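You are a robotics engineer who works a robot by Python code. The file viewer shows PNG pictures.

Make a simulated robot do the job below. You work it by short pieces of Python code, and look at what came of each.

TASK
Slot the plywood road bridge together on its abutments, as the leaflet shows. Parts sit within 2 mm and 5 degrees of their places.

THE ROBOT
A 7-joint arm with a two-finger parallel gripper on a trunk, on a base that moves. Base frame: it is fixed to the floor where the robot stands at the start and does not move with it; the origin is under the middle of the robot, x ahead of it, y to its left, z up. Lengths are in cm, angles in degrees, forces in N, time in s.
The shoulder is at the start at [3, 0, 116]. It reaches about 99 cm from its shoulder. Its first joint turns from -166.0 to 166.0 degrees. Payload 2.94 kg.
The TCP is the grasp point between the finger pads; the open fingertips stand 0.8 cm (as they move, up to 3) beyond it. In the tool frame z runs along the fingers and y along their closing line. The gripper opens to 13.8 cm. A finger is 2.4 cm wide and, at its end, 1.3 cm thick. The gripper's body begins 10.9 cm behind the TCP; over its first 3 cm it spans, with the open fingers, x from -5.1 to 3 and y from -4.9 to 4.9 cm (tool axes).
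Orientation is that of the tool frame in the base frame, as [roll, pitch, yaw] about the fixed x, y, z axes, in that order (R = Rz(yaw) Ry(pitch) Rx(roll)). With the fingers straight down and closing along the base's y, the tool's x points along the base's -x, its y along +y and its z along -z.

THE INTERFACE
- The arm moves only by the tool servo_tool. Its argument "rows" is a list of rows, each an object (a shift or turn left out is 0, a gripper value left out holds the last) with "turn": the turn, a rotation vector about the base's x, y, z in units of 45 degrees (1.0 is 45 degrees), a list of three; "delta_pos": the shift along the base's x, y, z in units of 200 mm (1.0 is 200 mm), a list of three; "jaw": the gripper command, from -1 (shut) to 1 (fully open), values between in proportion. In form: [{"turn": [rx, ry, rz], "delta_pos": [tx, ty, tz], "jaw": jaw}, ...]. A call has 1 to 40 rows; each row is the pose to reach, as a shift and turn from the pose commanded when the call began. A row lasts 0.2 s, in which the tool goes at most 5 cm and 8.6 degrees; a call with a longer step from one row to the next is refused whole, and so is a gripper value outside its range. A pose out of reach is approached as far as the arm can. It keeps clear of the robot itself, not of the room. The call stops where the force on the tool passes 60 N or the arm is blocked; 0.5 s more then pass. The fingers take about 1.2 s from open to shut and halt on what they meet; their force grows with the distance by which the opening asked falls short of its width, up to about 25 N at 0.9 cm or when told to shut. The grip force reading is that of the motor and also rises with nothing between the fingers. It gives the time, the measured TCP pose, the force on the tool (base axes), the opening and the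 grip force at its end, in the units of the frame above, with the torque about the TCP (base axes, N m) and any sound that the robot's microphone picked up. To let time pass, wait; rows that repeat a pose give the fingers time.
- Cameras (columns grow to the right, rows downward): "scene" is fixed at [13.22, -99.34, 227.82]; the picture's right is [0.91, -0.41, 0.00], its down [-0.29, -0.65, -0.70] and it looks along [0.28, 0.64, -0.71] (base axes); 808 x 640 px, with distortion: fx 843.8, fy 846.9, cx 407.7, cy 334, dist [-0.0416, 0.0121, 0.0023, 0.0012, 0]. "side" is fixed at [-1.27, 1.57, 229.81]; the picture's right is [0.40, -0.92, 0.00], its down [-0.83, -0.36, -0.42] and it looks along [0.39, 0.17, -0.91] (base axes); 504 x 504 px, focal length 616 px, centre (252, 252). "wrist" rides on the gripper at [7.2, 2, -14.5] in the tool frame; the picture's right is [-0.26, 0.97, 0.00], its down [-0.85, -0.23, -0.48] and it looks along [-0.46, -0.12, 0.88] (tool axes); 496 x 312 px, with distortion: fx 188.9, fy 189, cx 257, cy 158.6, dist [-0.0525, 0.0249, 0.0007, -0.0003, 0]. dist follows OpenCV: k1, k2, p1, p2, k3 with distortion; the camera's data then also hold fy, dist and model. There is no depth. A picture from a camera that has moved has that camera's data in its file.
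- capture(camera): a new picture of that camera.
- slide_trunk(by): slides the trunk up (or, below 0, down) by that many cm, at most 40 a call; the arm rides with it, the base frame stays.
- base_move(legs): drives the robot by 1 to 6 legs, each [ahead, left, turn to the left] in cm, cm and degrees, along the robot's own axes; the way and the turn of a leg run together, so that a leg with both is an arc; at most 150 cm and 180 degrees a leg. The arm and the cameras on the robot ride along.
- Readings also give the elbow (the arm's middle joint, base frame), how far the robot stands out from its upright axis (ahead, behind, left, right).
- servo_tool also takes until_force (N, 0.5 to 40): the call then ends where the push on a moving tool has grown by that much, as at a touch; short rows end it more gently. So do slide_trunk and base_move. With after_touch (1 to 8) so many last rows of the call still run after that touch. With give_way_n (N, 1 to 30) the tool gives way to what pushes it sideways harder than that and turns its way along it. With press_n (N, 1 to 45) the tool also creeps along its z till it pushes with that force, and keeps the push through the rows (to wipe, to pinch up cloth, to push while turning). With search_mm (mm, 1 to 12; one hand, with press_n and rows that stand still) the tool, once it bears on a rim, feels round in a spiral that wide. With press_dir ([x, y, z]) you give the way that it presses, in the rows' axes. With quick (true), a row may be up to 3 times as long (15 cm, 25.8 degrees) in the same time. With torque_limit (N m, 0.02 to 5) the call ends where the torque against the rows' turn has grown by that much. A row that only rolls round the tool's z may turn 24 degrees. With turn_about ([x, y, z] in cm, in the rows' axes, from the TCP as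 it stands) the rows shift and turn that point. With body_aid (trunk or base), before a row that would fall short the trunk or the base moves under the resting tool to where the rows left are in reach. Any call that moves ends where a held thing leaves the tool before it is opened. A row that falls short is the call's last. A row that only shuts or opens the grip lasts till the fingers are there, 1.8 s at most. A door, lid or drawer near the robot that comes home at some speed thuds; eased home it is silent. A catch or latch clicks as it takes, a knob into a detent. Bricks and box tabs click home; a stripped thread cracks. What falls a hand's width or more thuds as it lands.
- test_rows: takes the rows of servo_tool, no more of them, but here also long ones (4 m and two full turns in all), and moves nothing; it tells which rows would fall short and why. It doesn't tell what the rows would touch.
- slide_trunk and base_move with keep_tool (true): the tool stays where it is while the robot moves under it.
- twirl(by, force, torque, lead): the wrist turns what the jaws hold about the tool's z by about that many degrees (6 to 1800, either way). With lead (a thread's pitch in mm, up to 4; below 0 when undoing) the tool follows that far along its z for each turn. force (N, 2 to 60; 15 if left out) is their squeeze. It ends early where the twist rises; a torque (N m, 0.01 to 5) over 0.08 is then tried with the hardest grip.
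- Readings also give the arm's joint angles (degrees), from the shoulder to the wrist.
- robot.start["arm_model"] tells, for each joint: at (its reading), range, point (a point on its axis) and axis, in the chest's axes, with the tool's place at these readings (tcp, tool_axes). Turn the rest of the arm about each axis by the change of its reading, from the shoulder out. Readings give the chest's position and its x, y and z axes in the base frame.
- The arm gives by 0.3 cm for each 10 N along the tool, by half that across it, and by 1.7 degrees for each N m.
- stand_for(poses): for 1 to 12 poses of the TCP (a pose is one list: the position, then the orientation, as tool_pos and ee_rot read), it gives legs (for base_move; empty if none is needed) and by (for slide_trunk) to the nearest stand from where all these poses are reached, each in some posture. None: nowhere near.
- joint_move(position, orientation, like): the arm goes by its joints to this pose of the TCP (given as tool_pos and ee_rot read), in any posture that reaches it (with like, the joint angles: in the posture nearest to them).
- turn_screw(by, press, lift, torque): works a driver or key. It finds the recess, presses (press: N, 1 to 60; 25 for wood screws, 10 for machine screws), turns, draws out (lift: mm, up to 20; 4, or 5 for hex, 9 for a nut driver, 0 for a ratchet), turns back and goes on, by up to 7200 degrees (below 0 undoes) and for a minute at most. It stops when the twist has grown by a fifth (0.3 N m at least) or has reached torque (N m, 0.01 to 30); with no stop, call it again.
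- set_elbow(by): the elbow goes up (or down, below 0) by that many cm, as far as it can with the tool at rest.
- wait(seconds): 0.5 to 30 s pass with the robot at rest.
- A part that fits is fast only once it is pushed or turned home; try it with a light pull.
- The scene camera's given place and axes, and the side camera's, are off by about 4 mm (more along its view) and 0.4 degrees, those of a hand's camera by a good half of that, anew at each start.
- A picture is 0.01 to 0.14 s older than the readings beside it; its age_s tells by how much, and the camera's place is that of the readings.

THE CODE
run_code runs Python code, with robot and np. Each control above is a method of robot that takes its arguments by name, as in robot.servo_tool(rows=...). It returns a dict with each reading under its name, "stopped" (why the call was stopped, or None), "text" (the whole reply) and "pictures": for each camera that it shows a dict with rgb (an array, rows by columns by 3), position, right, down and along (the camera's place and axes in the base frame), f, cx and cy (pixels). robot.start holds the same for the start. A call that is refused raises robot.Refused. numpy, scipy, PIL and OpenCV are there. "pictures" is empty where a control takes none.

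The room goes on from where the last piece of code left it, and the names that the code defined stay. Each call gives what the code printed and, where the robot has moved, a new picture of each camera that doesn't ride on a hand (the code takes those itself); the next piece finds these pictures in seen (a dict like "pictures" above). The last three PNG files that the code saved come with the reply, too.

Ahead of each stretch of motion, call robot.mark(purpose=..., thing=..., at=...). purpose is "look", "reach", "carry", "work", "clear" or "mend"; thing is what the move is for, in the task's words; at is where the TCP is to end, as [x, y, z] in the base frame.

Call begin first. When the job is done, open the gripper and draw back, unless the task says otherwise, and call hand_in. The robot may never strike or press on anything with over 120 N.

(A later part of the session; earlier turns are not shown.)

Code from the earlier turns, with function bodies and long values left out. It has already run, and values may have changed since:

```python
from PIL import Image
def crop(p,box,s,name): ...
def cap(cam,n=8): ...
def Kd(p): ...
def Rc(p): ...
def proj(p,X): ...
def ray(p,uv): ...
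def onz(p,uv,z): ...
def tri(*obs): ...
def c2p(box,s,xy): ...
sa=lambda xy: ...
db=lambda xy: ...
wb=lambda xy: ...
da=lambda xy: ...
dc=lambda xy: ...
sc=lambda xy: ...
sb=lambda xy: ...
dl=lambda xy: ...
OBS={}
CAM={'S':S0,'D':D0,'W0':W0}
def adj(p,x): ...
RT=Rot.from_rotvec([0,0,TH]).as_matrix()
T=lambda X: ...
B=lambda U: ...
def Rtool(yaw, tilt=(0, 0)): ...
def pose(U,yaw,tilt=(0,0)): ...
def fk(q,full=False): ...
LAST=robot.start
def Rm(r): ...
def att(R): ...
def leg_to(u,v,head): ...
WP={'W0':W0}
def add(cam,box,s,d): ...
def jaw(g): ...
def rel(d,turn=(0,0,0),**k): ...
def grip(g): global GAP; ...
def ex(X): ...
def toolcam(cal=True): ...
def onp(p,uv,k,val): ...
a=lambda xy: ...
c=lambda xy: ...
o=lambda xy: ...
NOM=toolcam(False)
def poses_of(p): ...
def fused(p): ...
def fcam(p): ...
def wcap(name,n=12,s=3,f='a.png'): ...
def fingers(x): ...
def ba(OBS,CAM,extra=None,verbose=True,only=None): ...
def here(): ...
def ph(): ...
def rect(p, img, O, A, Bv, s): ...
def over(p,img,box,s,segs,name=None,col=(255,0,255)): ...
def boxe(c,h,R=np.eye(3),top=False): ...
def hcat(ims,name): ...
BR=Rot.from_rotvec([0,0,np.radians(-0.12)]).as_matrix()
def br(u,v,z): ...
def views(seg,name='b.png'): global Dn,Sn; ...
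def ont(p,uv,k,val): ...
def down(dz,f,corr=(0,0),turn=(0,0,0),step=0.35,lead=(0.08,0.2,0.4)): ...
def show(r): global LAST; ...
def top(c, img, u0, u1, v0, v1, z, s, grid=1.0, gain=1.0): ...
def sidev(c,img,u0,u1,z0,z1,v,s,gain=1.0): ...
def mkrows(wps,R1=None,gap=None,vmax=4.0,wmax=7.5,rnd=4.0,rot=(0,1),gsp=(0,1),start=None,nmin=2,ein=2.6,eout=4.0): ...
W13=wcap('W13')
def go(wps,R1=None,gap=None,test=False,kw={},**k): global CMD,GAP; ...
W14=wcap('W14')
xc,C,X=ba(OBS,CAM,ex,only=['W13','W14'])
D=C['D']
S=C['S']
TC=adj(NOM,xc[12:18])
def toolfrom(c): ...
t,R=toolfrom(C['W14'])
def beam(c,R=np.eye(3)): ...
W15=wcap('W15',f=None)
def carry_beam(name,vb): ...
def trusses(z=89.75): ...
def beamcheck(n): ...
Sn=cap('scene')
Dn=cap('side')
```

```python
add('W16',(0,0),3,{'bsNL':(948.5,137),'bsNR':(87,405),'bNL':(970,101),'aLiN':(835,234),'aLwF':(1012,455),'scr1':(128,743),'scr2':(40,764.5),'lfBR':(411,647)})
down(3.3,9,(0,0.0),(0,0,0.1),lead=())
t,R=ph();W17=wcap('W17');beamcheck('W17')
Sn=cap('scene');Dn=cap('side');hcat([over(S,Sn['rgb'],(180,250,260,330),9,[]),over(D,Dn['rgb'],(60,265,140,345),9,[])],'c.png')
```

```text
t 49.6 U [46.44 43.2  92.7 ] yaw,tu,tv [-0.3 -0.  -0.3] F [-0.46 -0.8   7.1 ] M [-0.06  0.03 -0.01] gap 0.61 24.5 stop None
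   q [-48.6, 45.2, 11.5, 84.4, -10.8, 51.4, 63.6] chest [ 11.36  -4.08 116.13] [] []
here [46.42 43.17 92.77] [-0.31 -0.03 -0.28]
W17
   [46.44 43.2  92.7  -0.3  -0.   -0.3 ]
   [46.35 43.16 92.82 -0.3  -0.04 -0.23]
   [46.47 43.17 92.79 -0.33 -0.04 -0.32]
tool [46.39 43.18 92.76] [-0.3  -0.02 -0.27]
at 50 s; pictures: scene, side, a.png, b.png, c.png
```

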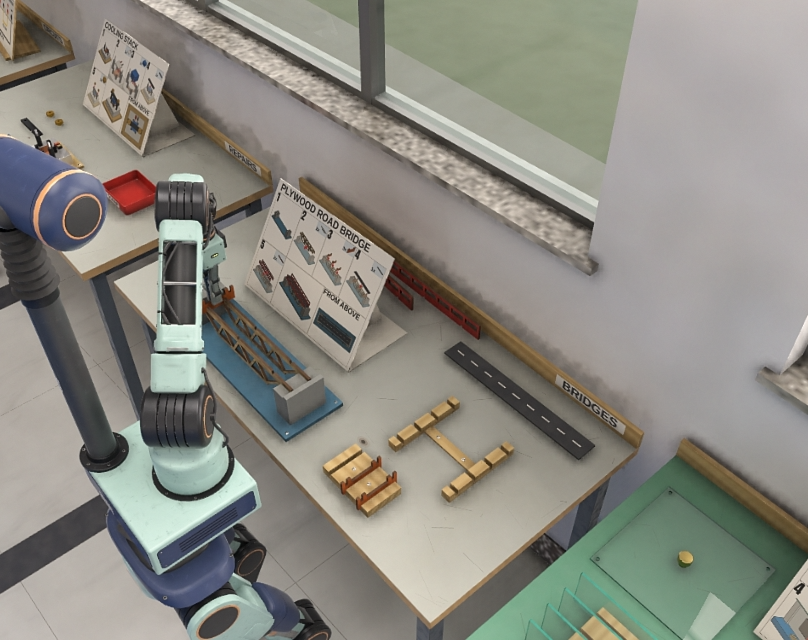

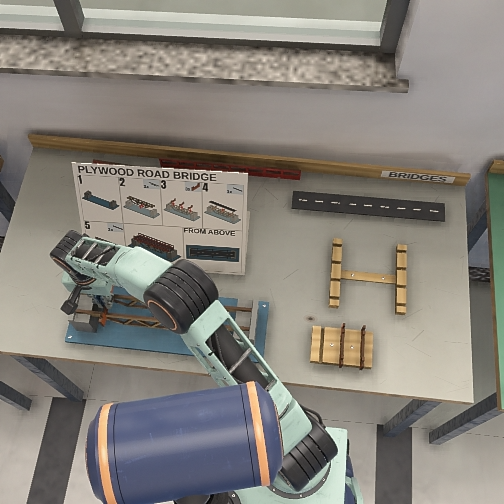

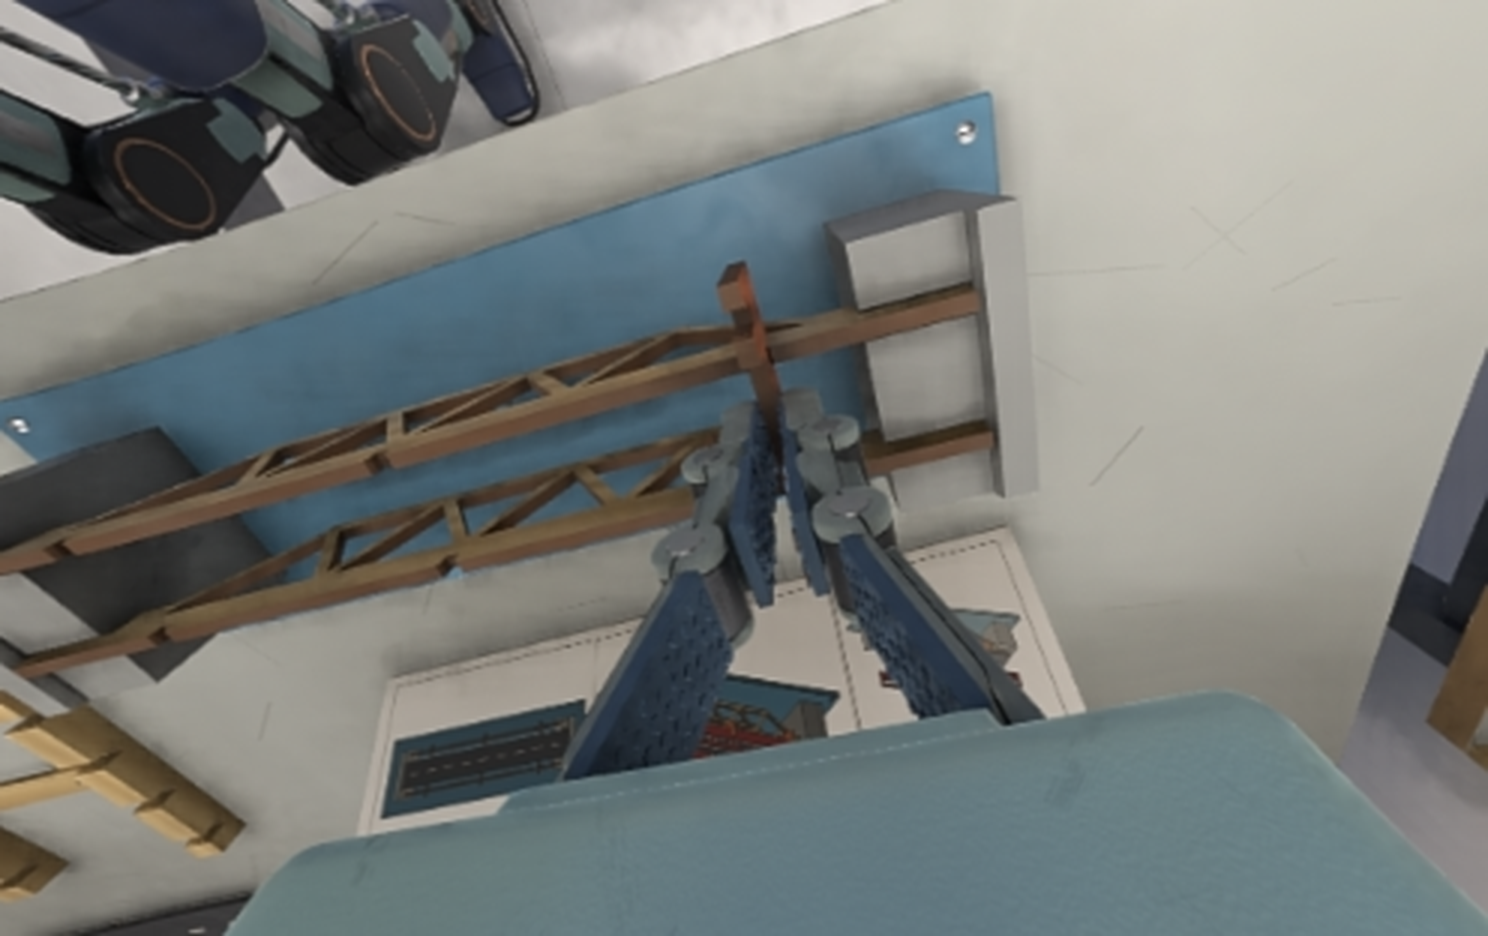

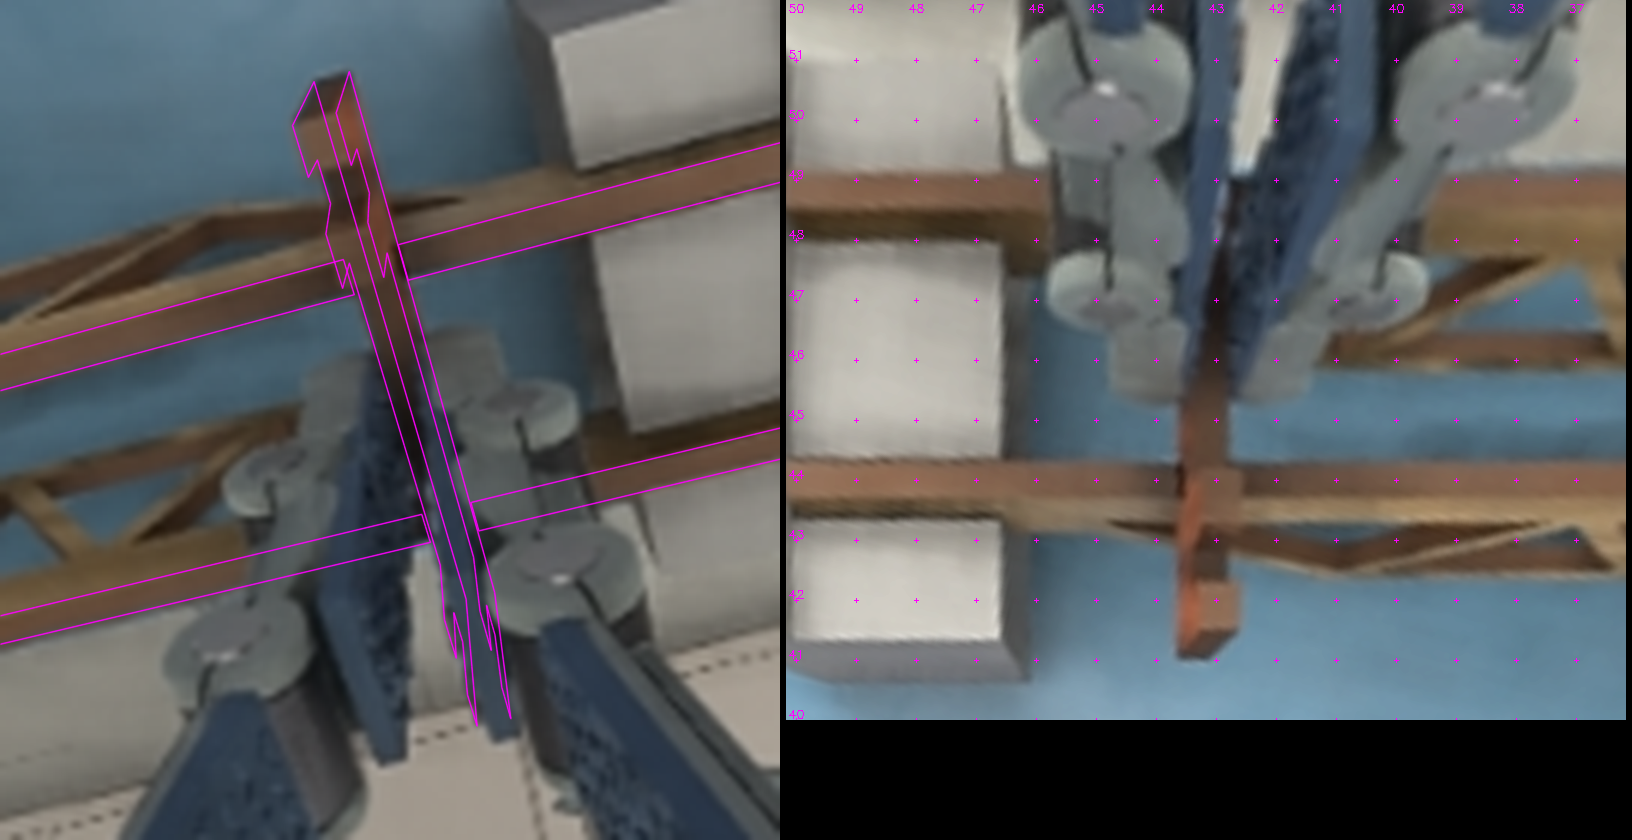

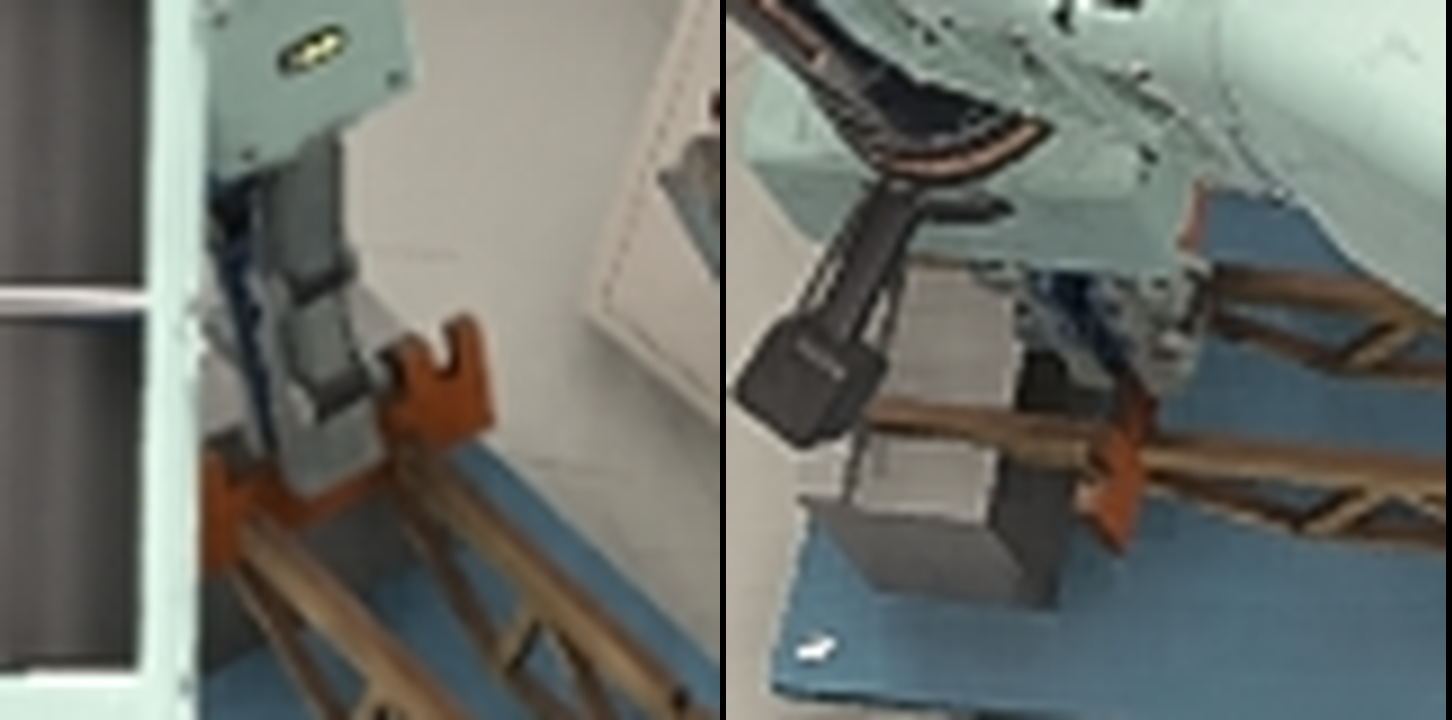

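```python
def fetch_beam(prev,name,v,st):
    robot.mark(purpose='clear',thing=prev,at=B(np.r_[st[0][:2],98.5]).tolist())
    grip(1.9)
    robot.mark(purpose='reach',thing=name,at=B([44.36,v,85.3]).tolist())
    go([np.r_[st[0][:2],99],[44.36,v+6,97],[44.36,v,93],[44.36,v,87.3]],Rtool(0),start=st,rnd=3.5)
    ph()
    down(1.95,4,step=0.5,lead=())
    t,R=ph()
    assert abs(t[1]-v)<0.25 and abs(t[0]-44.36)<0.25 and t[2]<85.5
    grip(0);assert 0.45<LAST['finger_gap']<0.75
    return ph()
G=fetch_beam('first cross beam','second cross beam',-14.77,(np.array([46.42,43.16,92.38]),Rtool(-0.1)))
W18=wcap('W18',f=None)
carry_beam('second cross beam',0)
W19=wcap('W19');beamcheck('W19')
Sn=cap('scene');Dn=cap('side');t,R=ph();hcat([over(S,Sn['rgb'],(190,270,290,370),8,[]),sidev(S,Sn['rgb'],40,53,88,96,t[1]-.3,55,1.3)],'c.png')
```

```text
t 50.6 U [46.43 43.21 92.61] yaw,tu,tv [-0.3 -0.1 -0.3] F [ 0.2  -0.38 -0.9 ] M [0.02 0.04 0.  ] gap 1.89 0.1 stop None
   q [-48.6, 45.2, 11.5, 84.5, -10.8, 51.3, 63.6] chest [ 11.42  -4.01 116.09] [('mean force', [0.21, 0.12, 0.25])] []
t 55.2 U [ 44.29 -14.59  87.38] yaw,tu,tv [-0.3 -0.3  0. ] F [-0.51  0.37 -0.7 ] M [-0.03  0.02 -0.02] gap 1.89 0.0 stop None
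   q [15.3, 25.5, -3.9, 138.1, 5.0, 16.5, -23.6] chest [ 11.43  -4.   116.09] [] []
here [ 44.36 -14.58  87.38] [-0.27 -0.32  0.01]
t 56.4 U [ 44.38 -14.84  85.26] yaw,tu,tv [-0.3 -0.3  0.1] F [ 0.2  -0.69 -0.4 ] M [ 0.04 -0.01 -0.02] gap 1.89 0.1 stop None
   q [16.2, 29.3, -3.1, 137.6, 5.4, 13.2, -24.1] chest [ 11.44  -4.   116.09] [] []
here [ 44.42 -14.75  85.36] [-0.33 -0.28  0.07]
t 57.2 U [ 44.24 -14.65  85.35] yaw,tu,tv [-0.3 -0.3  0. ] F [-0.02  0.95  0.1 ] M [-0.    0.02 -0.02] gap 0.62 23.9 stop None
   q [16.1, 29.2, -3.1, 137.8, 5.4, 13.1, -24.0] chest [ 11.43  -4.   116.09] [('mean force', [-0.11, 0.04, -0.13])] []
here [ 44.3  -14.7   85.35] [-0.33 -0.31  0.04]
W18
   [ 44.24 -14.65  85.35  -0.3   -0.3    0.  ]
   [ 44.31 -14.85  85.36  -0.36  -0.35   0.03]
   [ 44.37 -14.61  85.33  -0.33  -0.28   0.09]
t 61.3 U [46.56 29.02 95.76] yaw,tu,tv [ 0.1 -0.1  0.1] F [-0.98  0.2   0.  ] M [0.   0.   0.02] gap 0.62 24.0 stop None
   q [-35.3, 28.6, 13.5, 109.2, -9.4, 43.4, 53.7] chest [ 11.42  -4.01 116.09] [] []
W19
   [46.56 29.02 95.76  0.1  -0.1   0.1 ]
   [46.54 29.03 95.78  0.05 -0.06  0.03]
   [46.5  29.16 95.73  0.12 -0.11  0.07]
tool [46.55 29.03 95.77] [ 0.08 -0.08  0.07]
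here [46.53 29.07 95.76] [ 0.09 -0.09  0.07]
at 61 s; pictures: scene, side, a.png, b.png, c.png
```

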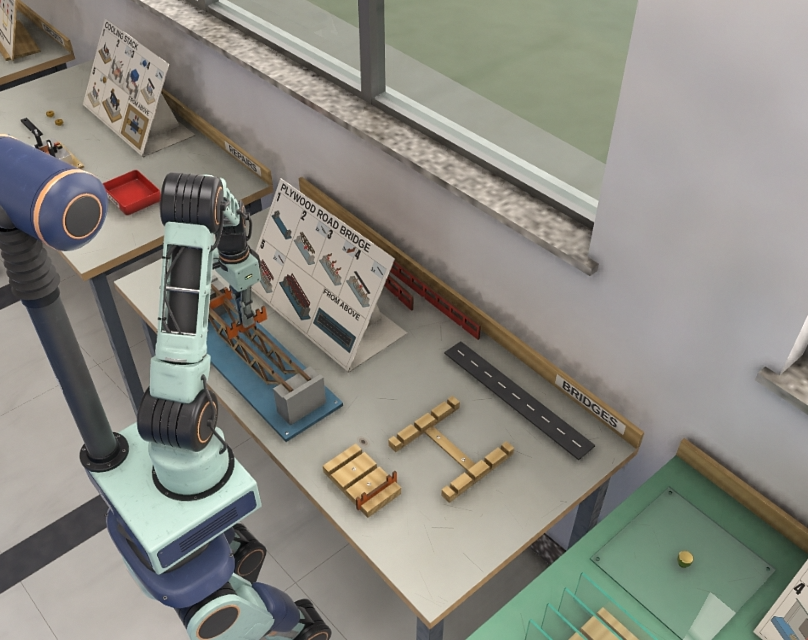

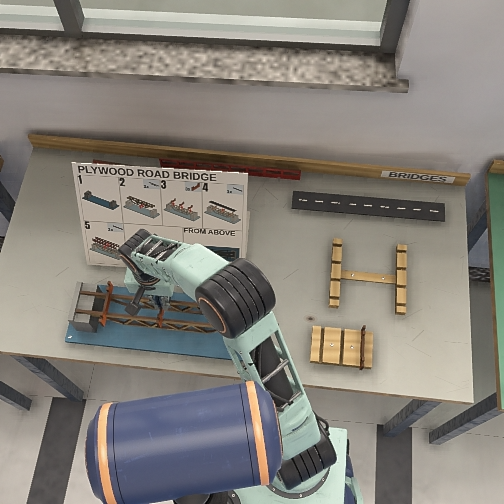

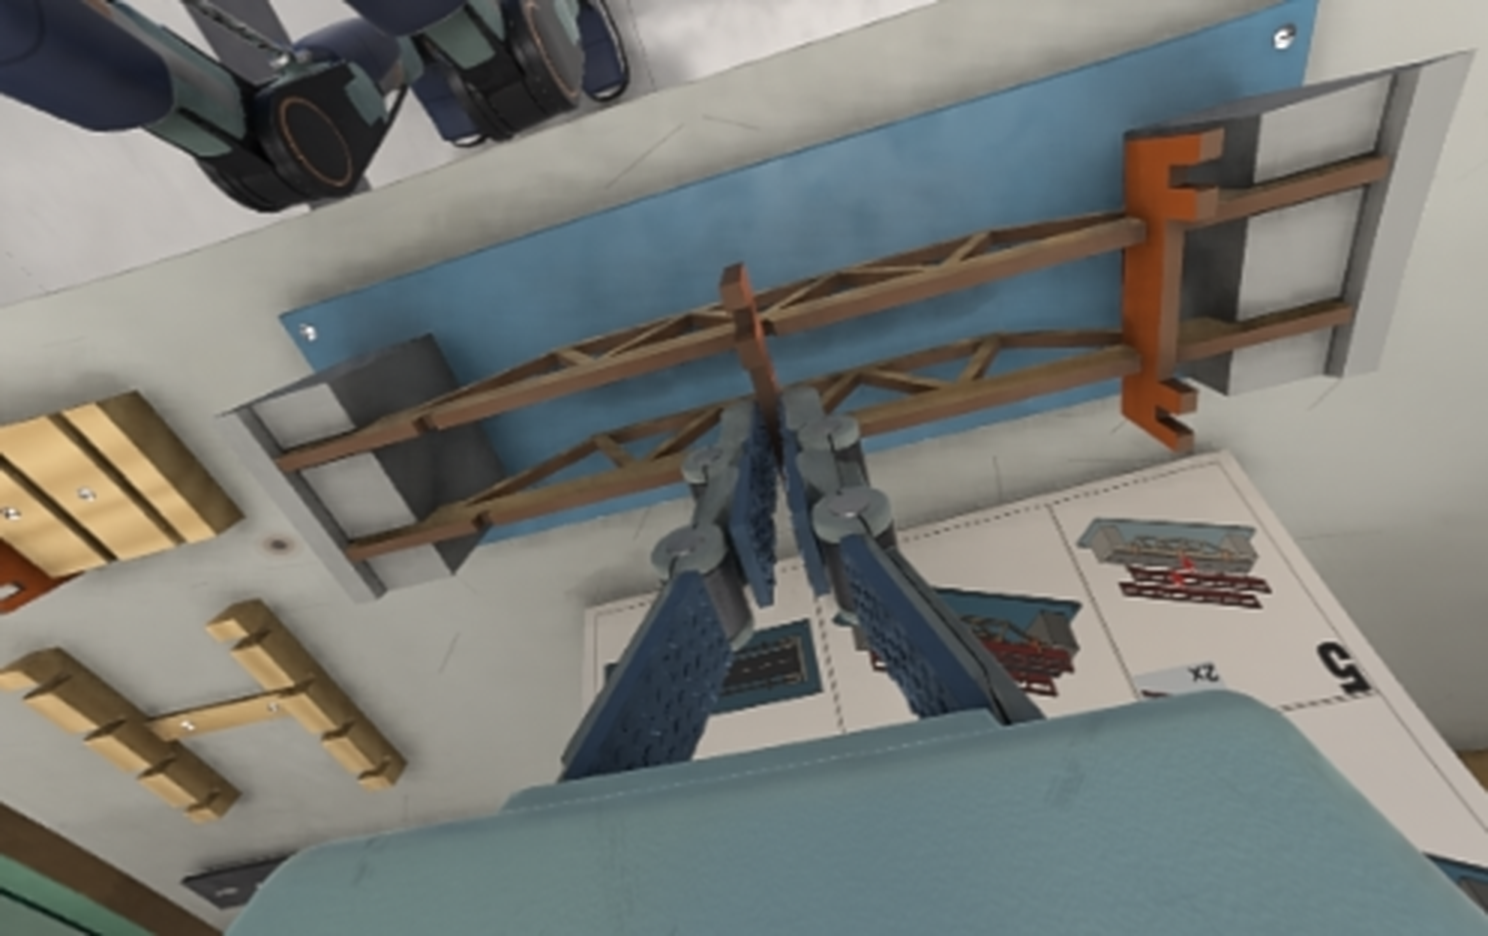

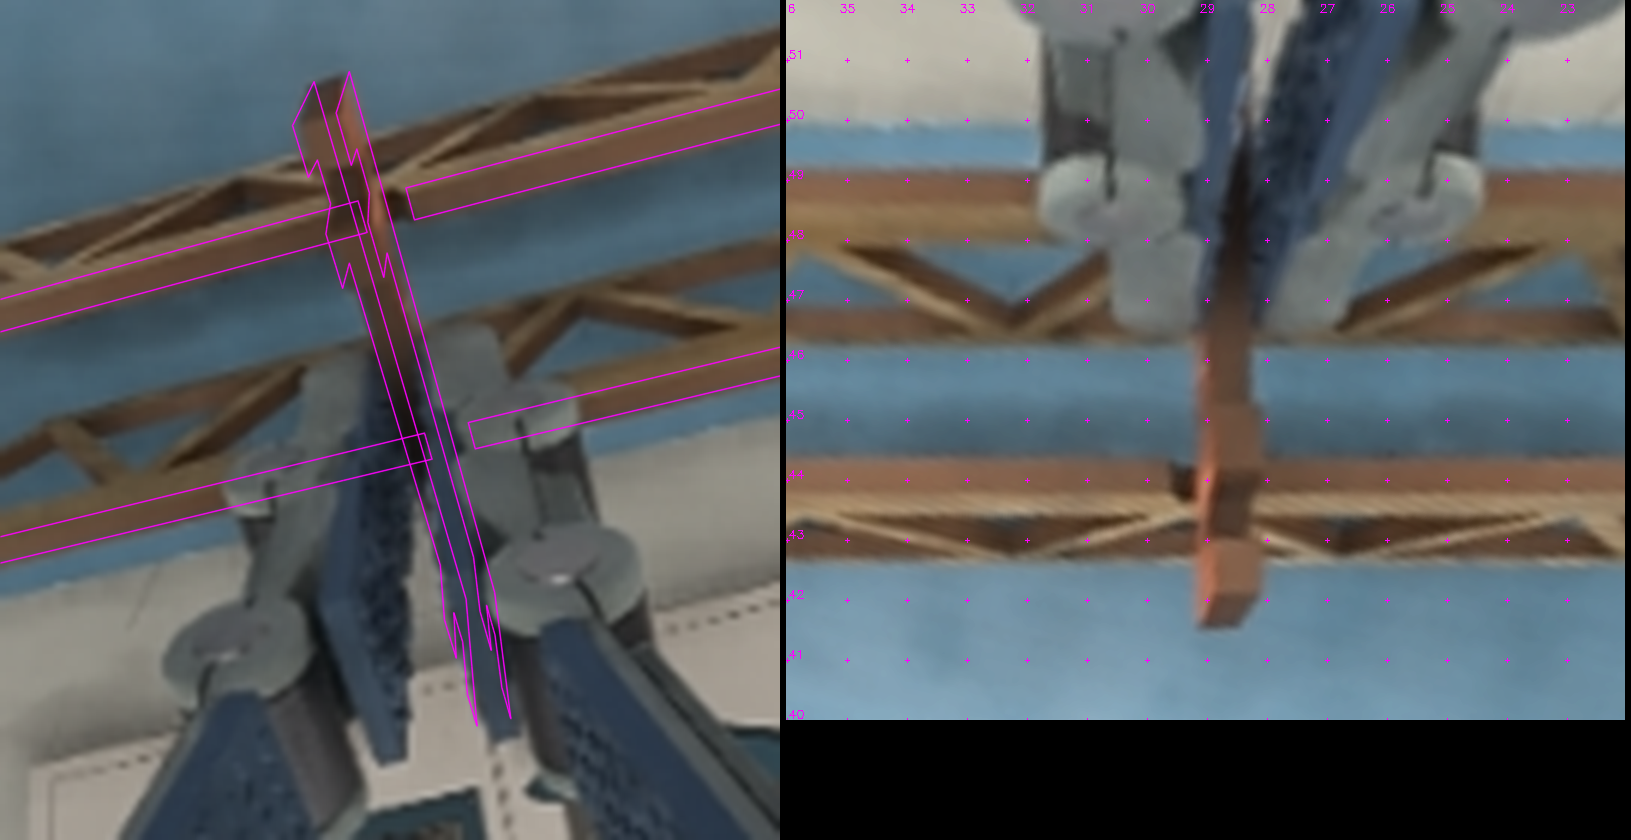

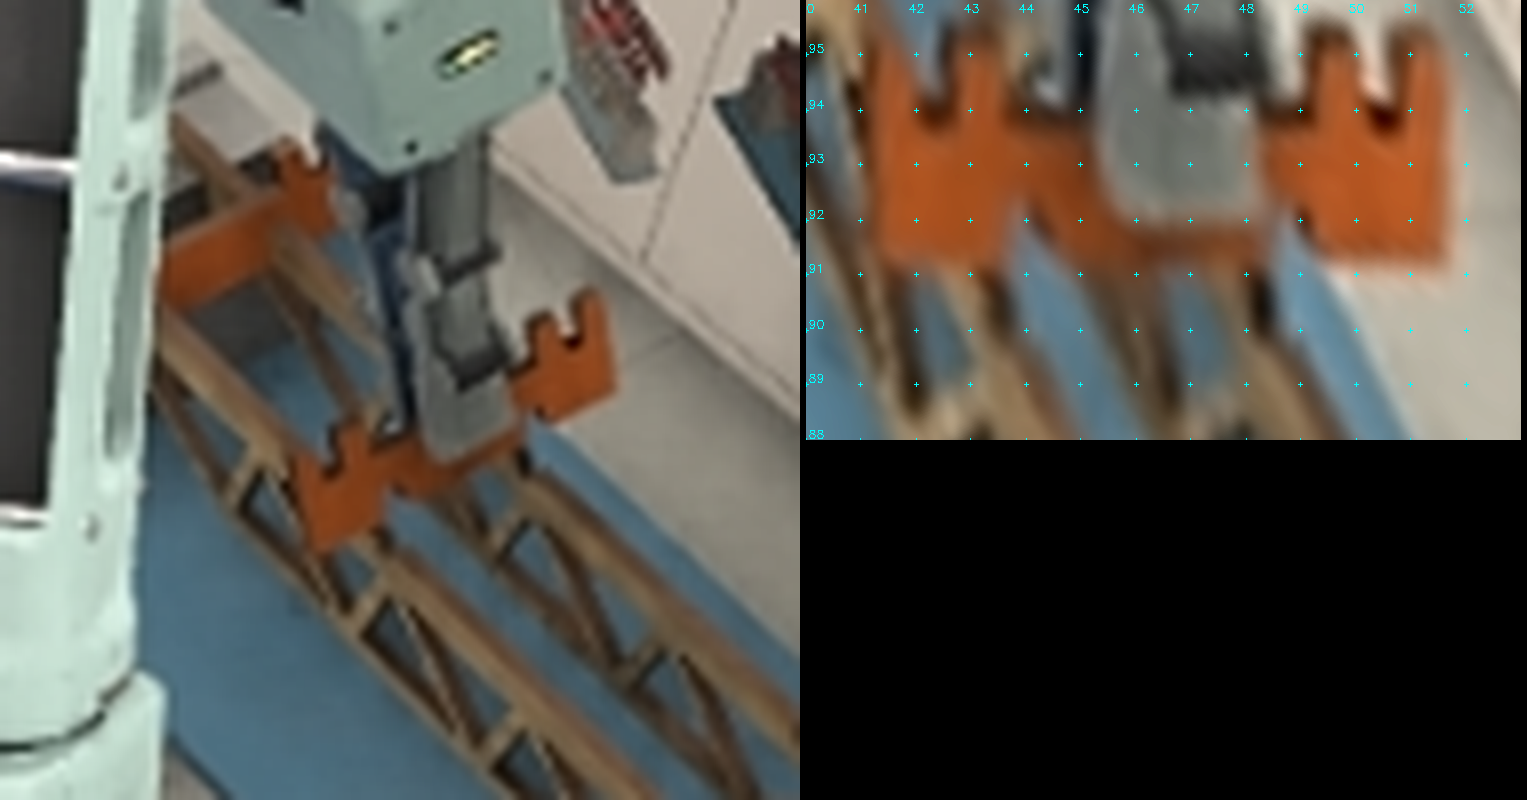

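```python
add('W19',(0,0),3,{'bsNL':(1285,36.5),'bsNR':(309,332),'scr1':(274,708),'scr2':(187.5,725),'scr3':(86.5,494),'scr4':(12,513),'spot':(278,545),'aLwF':(1379,371),'aRwF':(360,603),'aRwN':(219,415),'lfBL':(1228,449),'lfBR':(587,607)})
down(3.4,9,(-0.11,0.09),(0,0,-0.1),lead=(0.3,))
t,R=ph();W20=wcap('W20');beamcheck('W20')
```

```text
t 64.1 U [46.28 29.3  92.82] yaw,tu,tv [ 0.1 -0.1 -0. ] F [-0.04  0.22  1.5 ] M [ 0.04 -0.02 -0.01] gap 0.62 24.2 stop stopped in row 10: the force on the tool changed by as much as was asked; the commanded pose now lies on the row's line, as far along as the tool got
   q [-36.4, 31.8, 12.5, 109.9, -10.5, 39.5, 54.9] chest [ 11.43  -4.   116.09] [] []
here [46.37 29.31 92.81] [ 0.12 -0.12  0.  ]
W20
   [46.28 29.3  92.82  0.1  -0.1  -0.  ]
   [46.45 29.33 92.81  0.18 -0.12  0.01]
   [46.39 29.31 92.81  0.07 -0.14 -0.01]
tool [46.37 29.31 92.82] [ 0.14 -0.11  0.01]
at 64 s; pictures: scene, side, a.png, b.png
```

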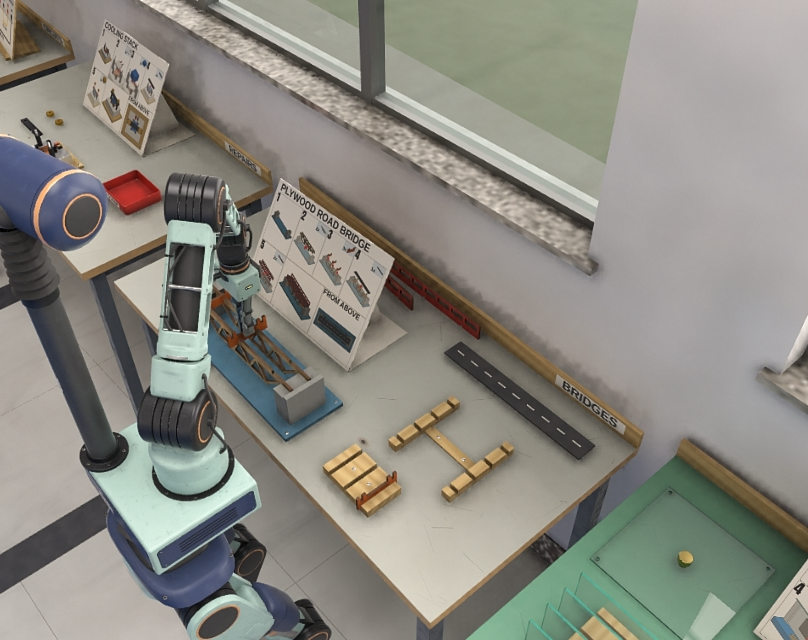

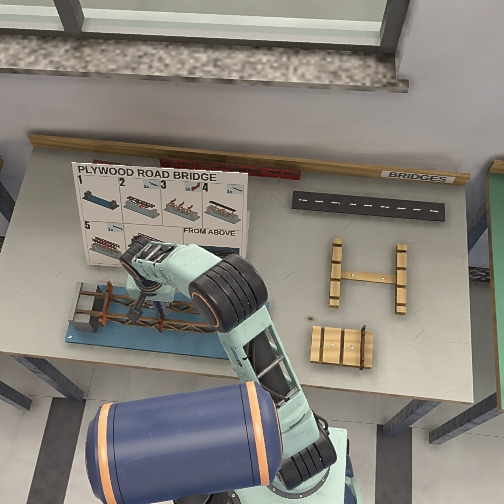

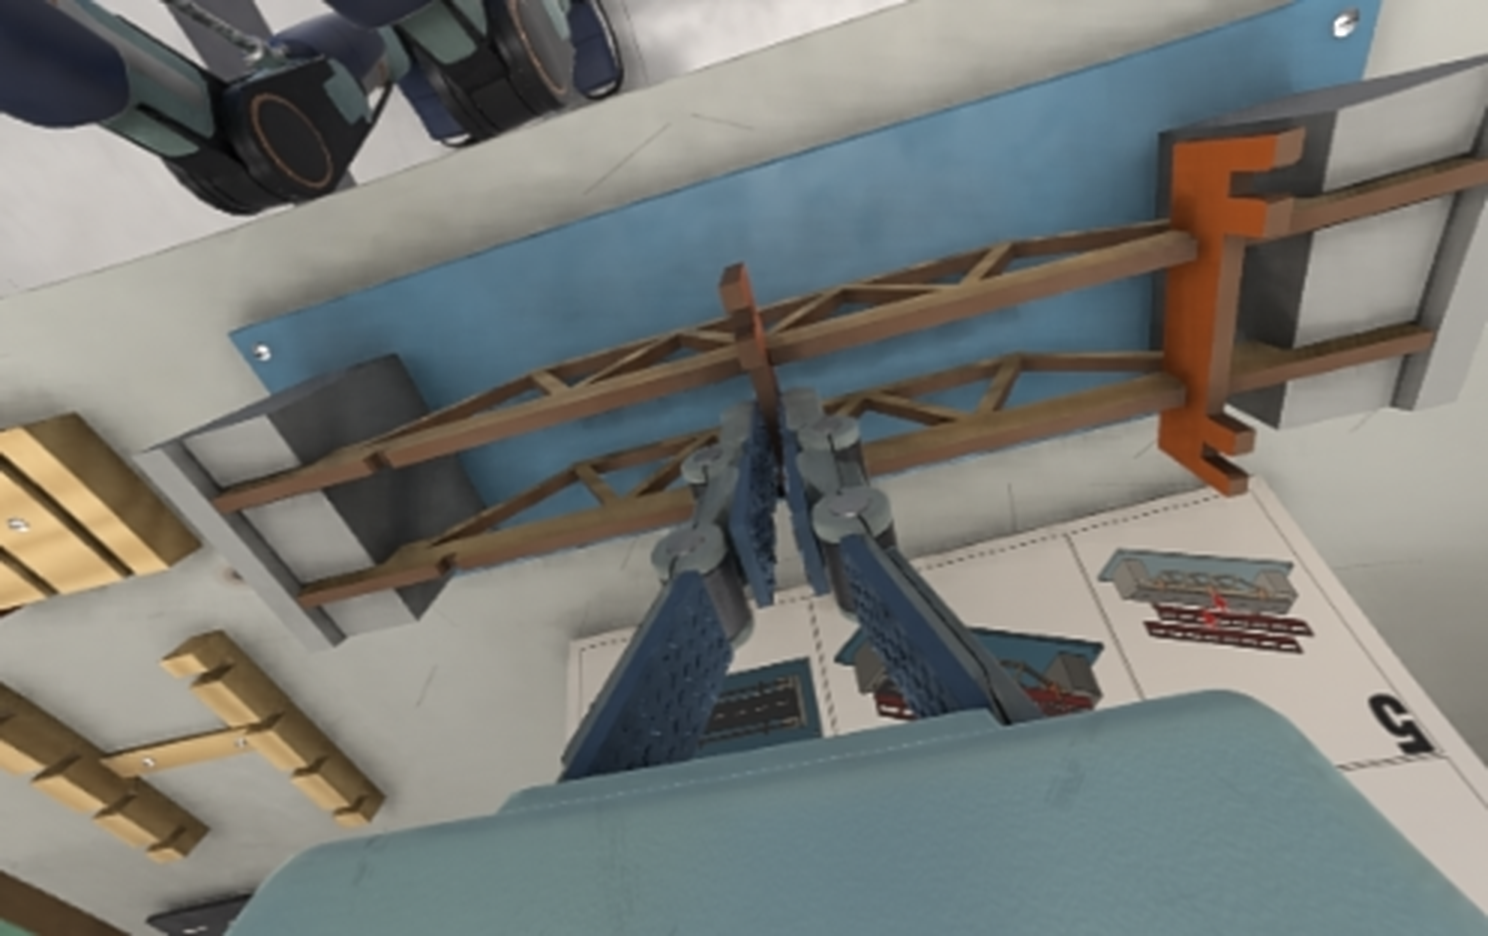

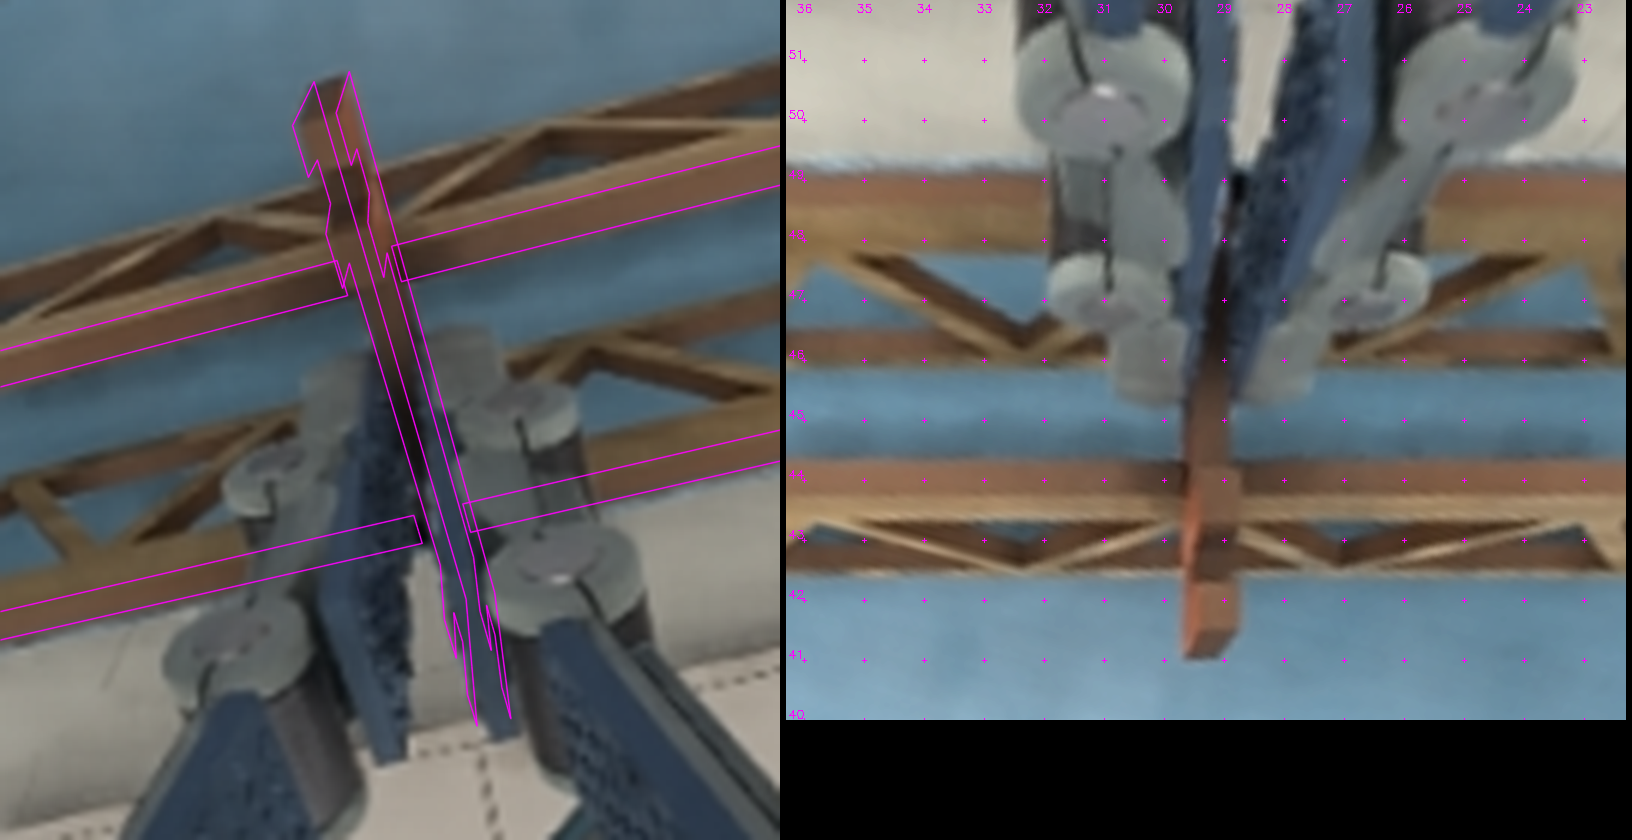

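```python
add('W20',(0,0),3,{'bsNL':(1346,23),'bsNR':(262,352),'scr1':(242,743),'scr2':(148,762),'scr3':(18,524),'aLwF':(1458,401),'aRwF':(309,651),'aRwN':(133,457)})
G=fetch_beam('second cross beam','third cross beam',-19.77,(np.array([46.37,29.25,92.78]),Rtool(0)))
W21=wcap('W21',f=None)
carry_beam('third cross beam',-14)
W22=wcap('W22');beamcheck('W22')
```

```text
t 64.6 U [46.29 29.32 92.71] yaw,tu,tv [ 0.1 -0.1 -0. ] F [-0.1   0.03 -0.6 ] M [-0.    0.05  0.  ] gap 1.85 0.0 stop None
   q [-36.4, 31.9, 12.5, 109.9, -10.5, 39.3, 54.9] chest [ 11.43  -4.   116.09] [('mean force', [0.17, -0.1, 0.43])] []
t 68.5 U [ 44.26 -19.64  87.09] yaw,tu,tv [ 0.1 -0.1  0.1] F [-0.99  0.52 -0.2 ] M [ 0.01 -0.03  0.  ] gap 1.85 0.0 stop None
   q [23.4, 27.3, -4.3, 134.4, 6.1, 18.5, -33.4] chest [ 11.43  -4.01 116.09] [] []
here [ 44.27 -19.71  87.18] [ 0.1  -0.08  0.05]
t 69.7 U [ 44.22 -19.81  85.32] yaw,tu,tv [ 0.1 -0.1 -0. ] F [0.38 0.2  0.1 ] M [ 0.02  0.02 -0.03] gap 1.85 0.1 stop None
   q [24.3, 30.7, -3.5, 134.1, 6.5, 15.4, -33.9] chest [ 11.42  -4.01 116.09] [] []
here [ 44.25 -19.84  85.33] [ 0.1  -0.07  0.05]
t 70.5 U [ 44.2  -19.79  85.33] yaw,tu,tv [ 0.1 -0.1 -0. ] F [-0.46 -0.8   0.6 ] M [ 0.02 -0.02  0.03] gap 0.61 24.4 stop None
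   q [24.3, 30.7, -3.5, 134.1, 6.5, 15.3, -33.9] chest [ 11.43  -4.   116.09] [('mean force', [0.22, -0.12, 0.13])] []
here [ 44.26 -19.83  85.33] [ 0.1  -0.1   0.02]
W21
   [ 44.2  -19.79  85.33   0.1   -0.1   -0.  ]
   [ 44.23 -19.9   85.42   0.14  -0.1    0.08]
   [ 44.34 -19.8   85.25   0.06  -0.09  -0.01]
t 74.1 U [46.34 15.34 95.49] yaw,tu,tv [ 0.2  0.3 -0.1] F [ 0.24  0.76 -0.1 ] M [-0.    0.02 -0.02] gap 0.61 24.4 stop None
   q [-19.7, 18.3, 12.9, 126.6, -6.7, 35.6, 37.1] chest [ 11.44  -4.   116.09] [] []
W22
   [46.34 15.34 95.49  0.2   0.3  -0.1 ]
   [46.54 15.21 95.76  0.14  0.07 -0.13]
   [46.55 15.34 95.59  0.06  0.17 -0.04]
tool [46.44 15.28 95.63] [ 0.17  0.18 -0.12]
at 74 s; pictures: scene, side, a.png, b.png
```

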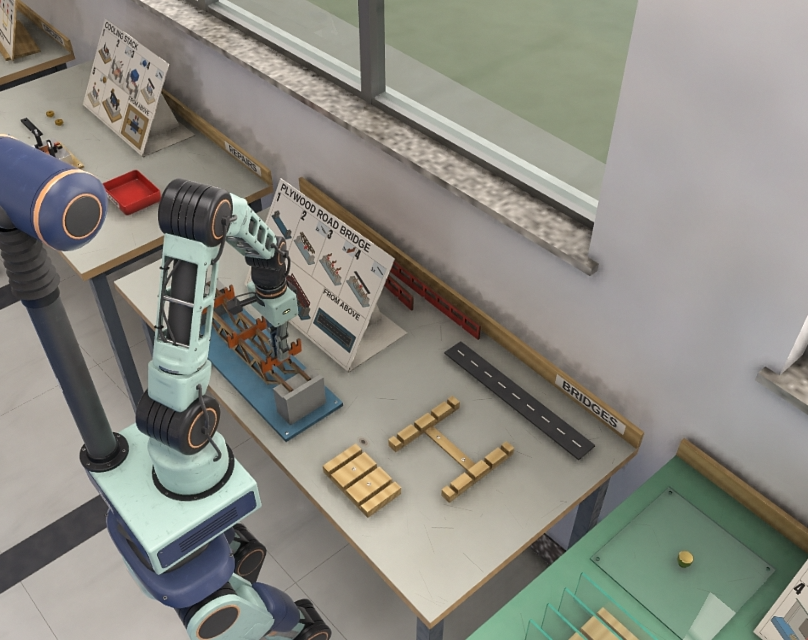

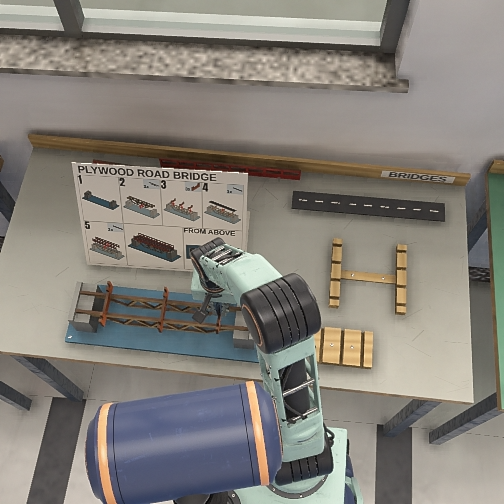

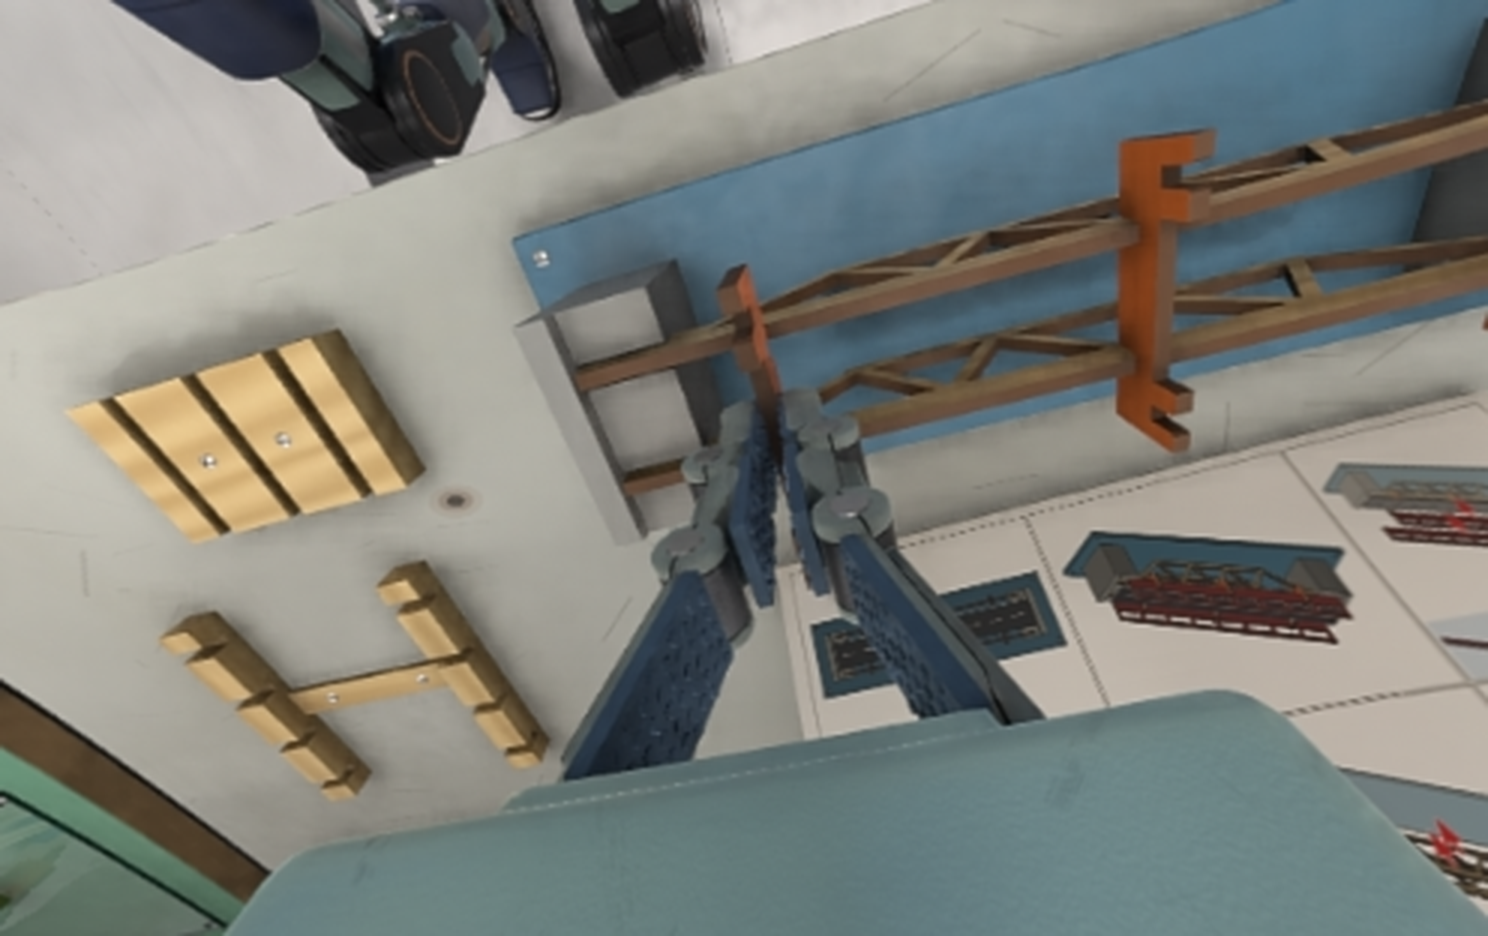

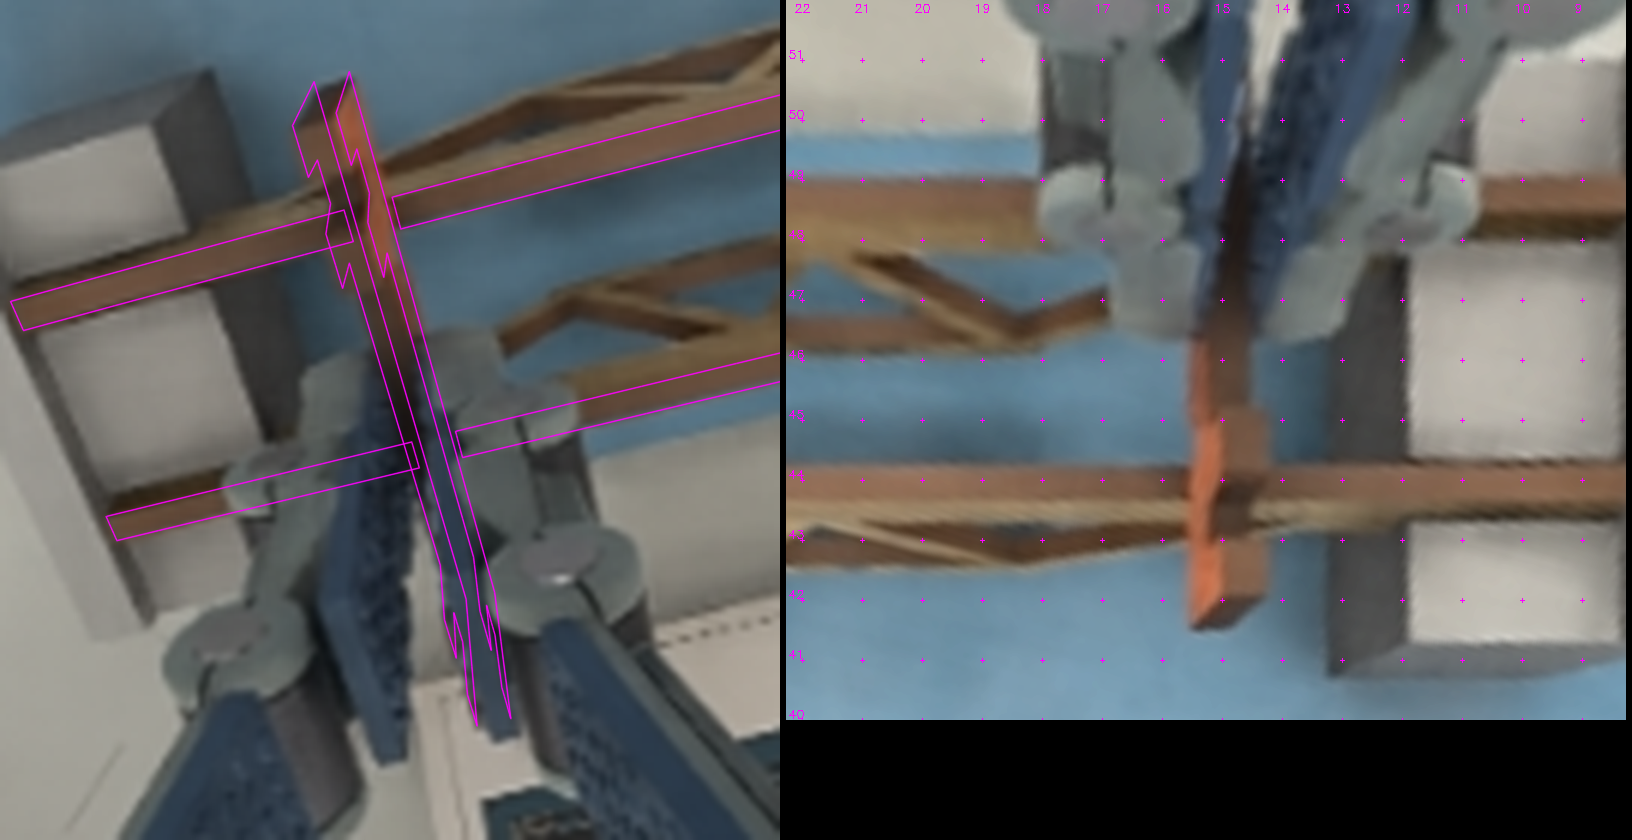

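```python
add('W22',(0,0),3,{'bsNR':(542,259),'scr1':(423,678),'scr2':(334,697),'scr3':(283.5,439),'scr4':(209,461),'spot':(456,500),'aRwF':(616,545),'aRwN':(515,328),'brNR':(65,412)})
down(3.4,9,(-0.17,-0.05),(0,0,-0.15),lead=(0.3,))
t,R=ph();W23=wcap('W23');beamcheck('W23')
```

```text
t 76.9 U [46.3  15.31 92.68] yaw,tu,tv [-0.4  0.2 -0. ] F [0.35 0.1  0.5 ] M [-0.02  0.02 -0.01] gap 0.61 23.5 stop stopped in row 10: the force on the tool changed by as much as was asked; the commanded pose now lies on the row's line, as far along as the tool got
   q [-21.0, 22.0, 11.7, 127.7, -8.3, 30.8, 39.1] chest [ 11.43  -4.   116.09] [] []
here [46.28 15.29 92.74] [-0.39  0.18 -0.03]
W23
   [46.3  15.31 92.68 -0.4   0.2  -0.  ]
   [46.19 15.2  92.77 -0.42  0.14  0.02]
   [46.35 15.35 92.76 -0.36  0.2  -0.1 ]
tool [46.24 15.25 92.73] [-0.41  0.17  0.01]
at 77 s; pictures: scene, side, a.png, b.png
```

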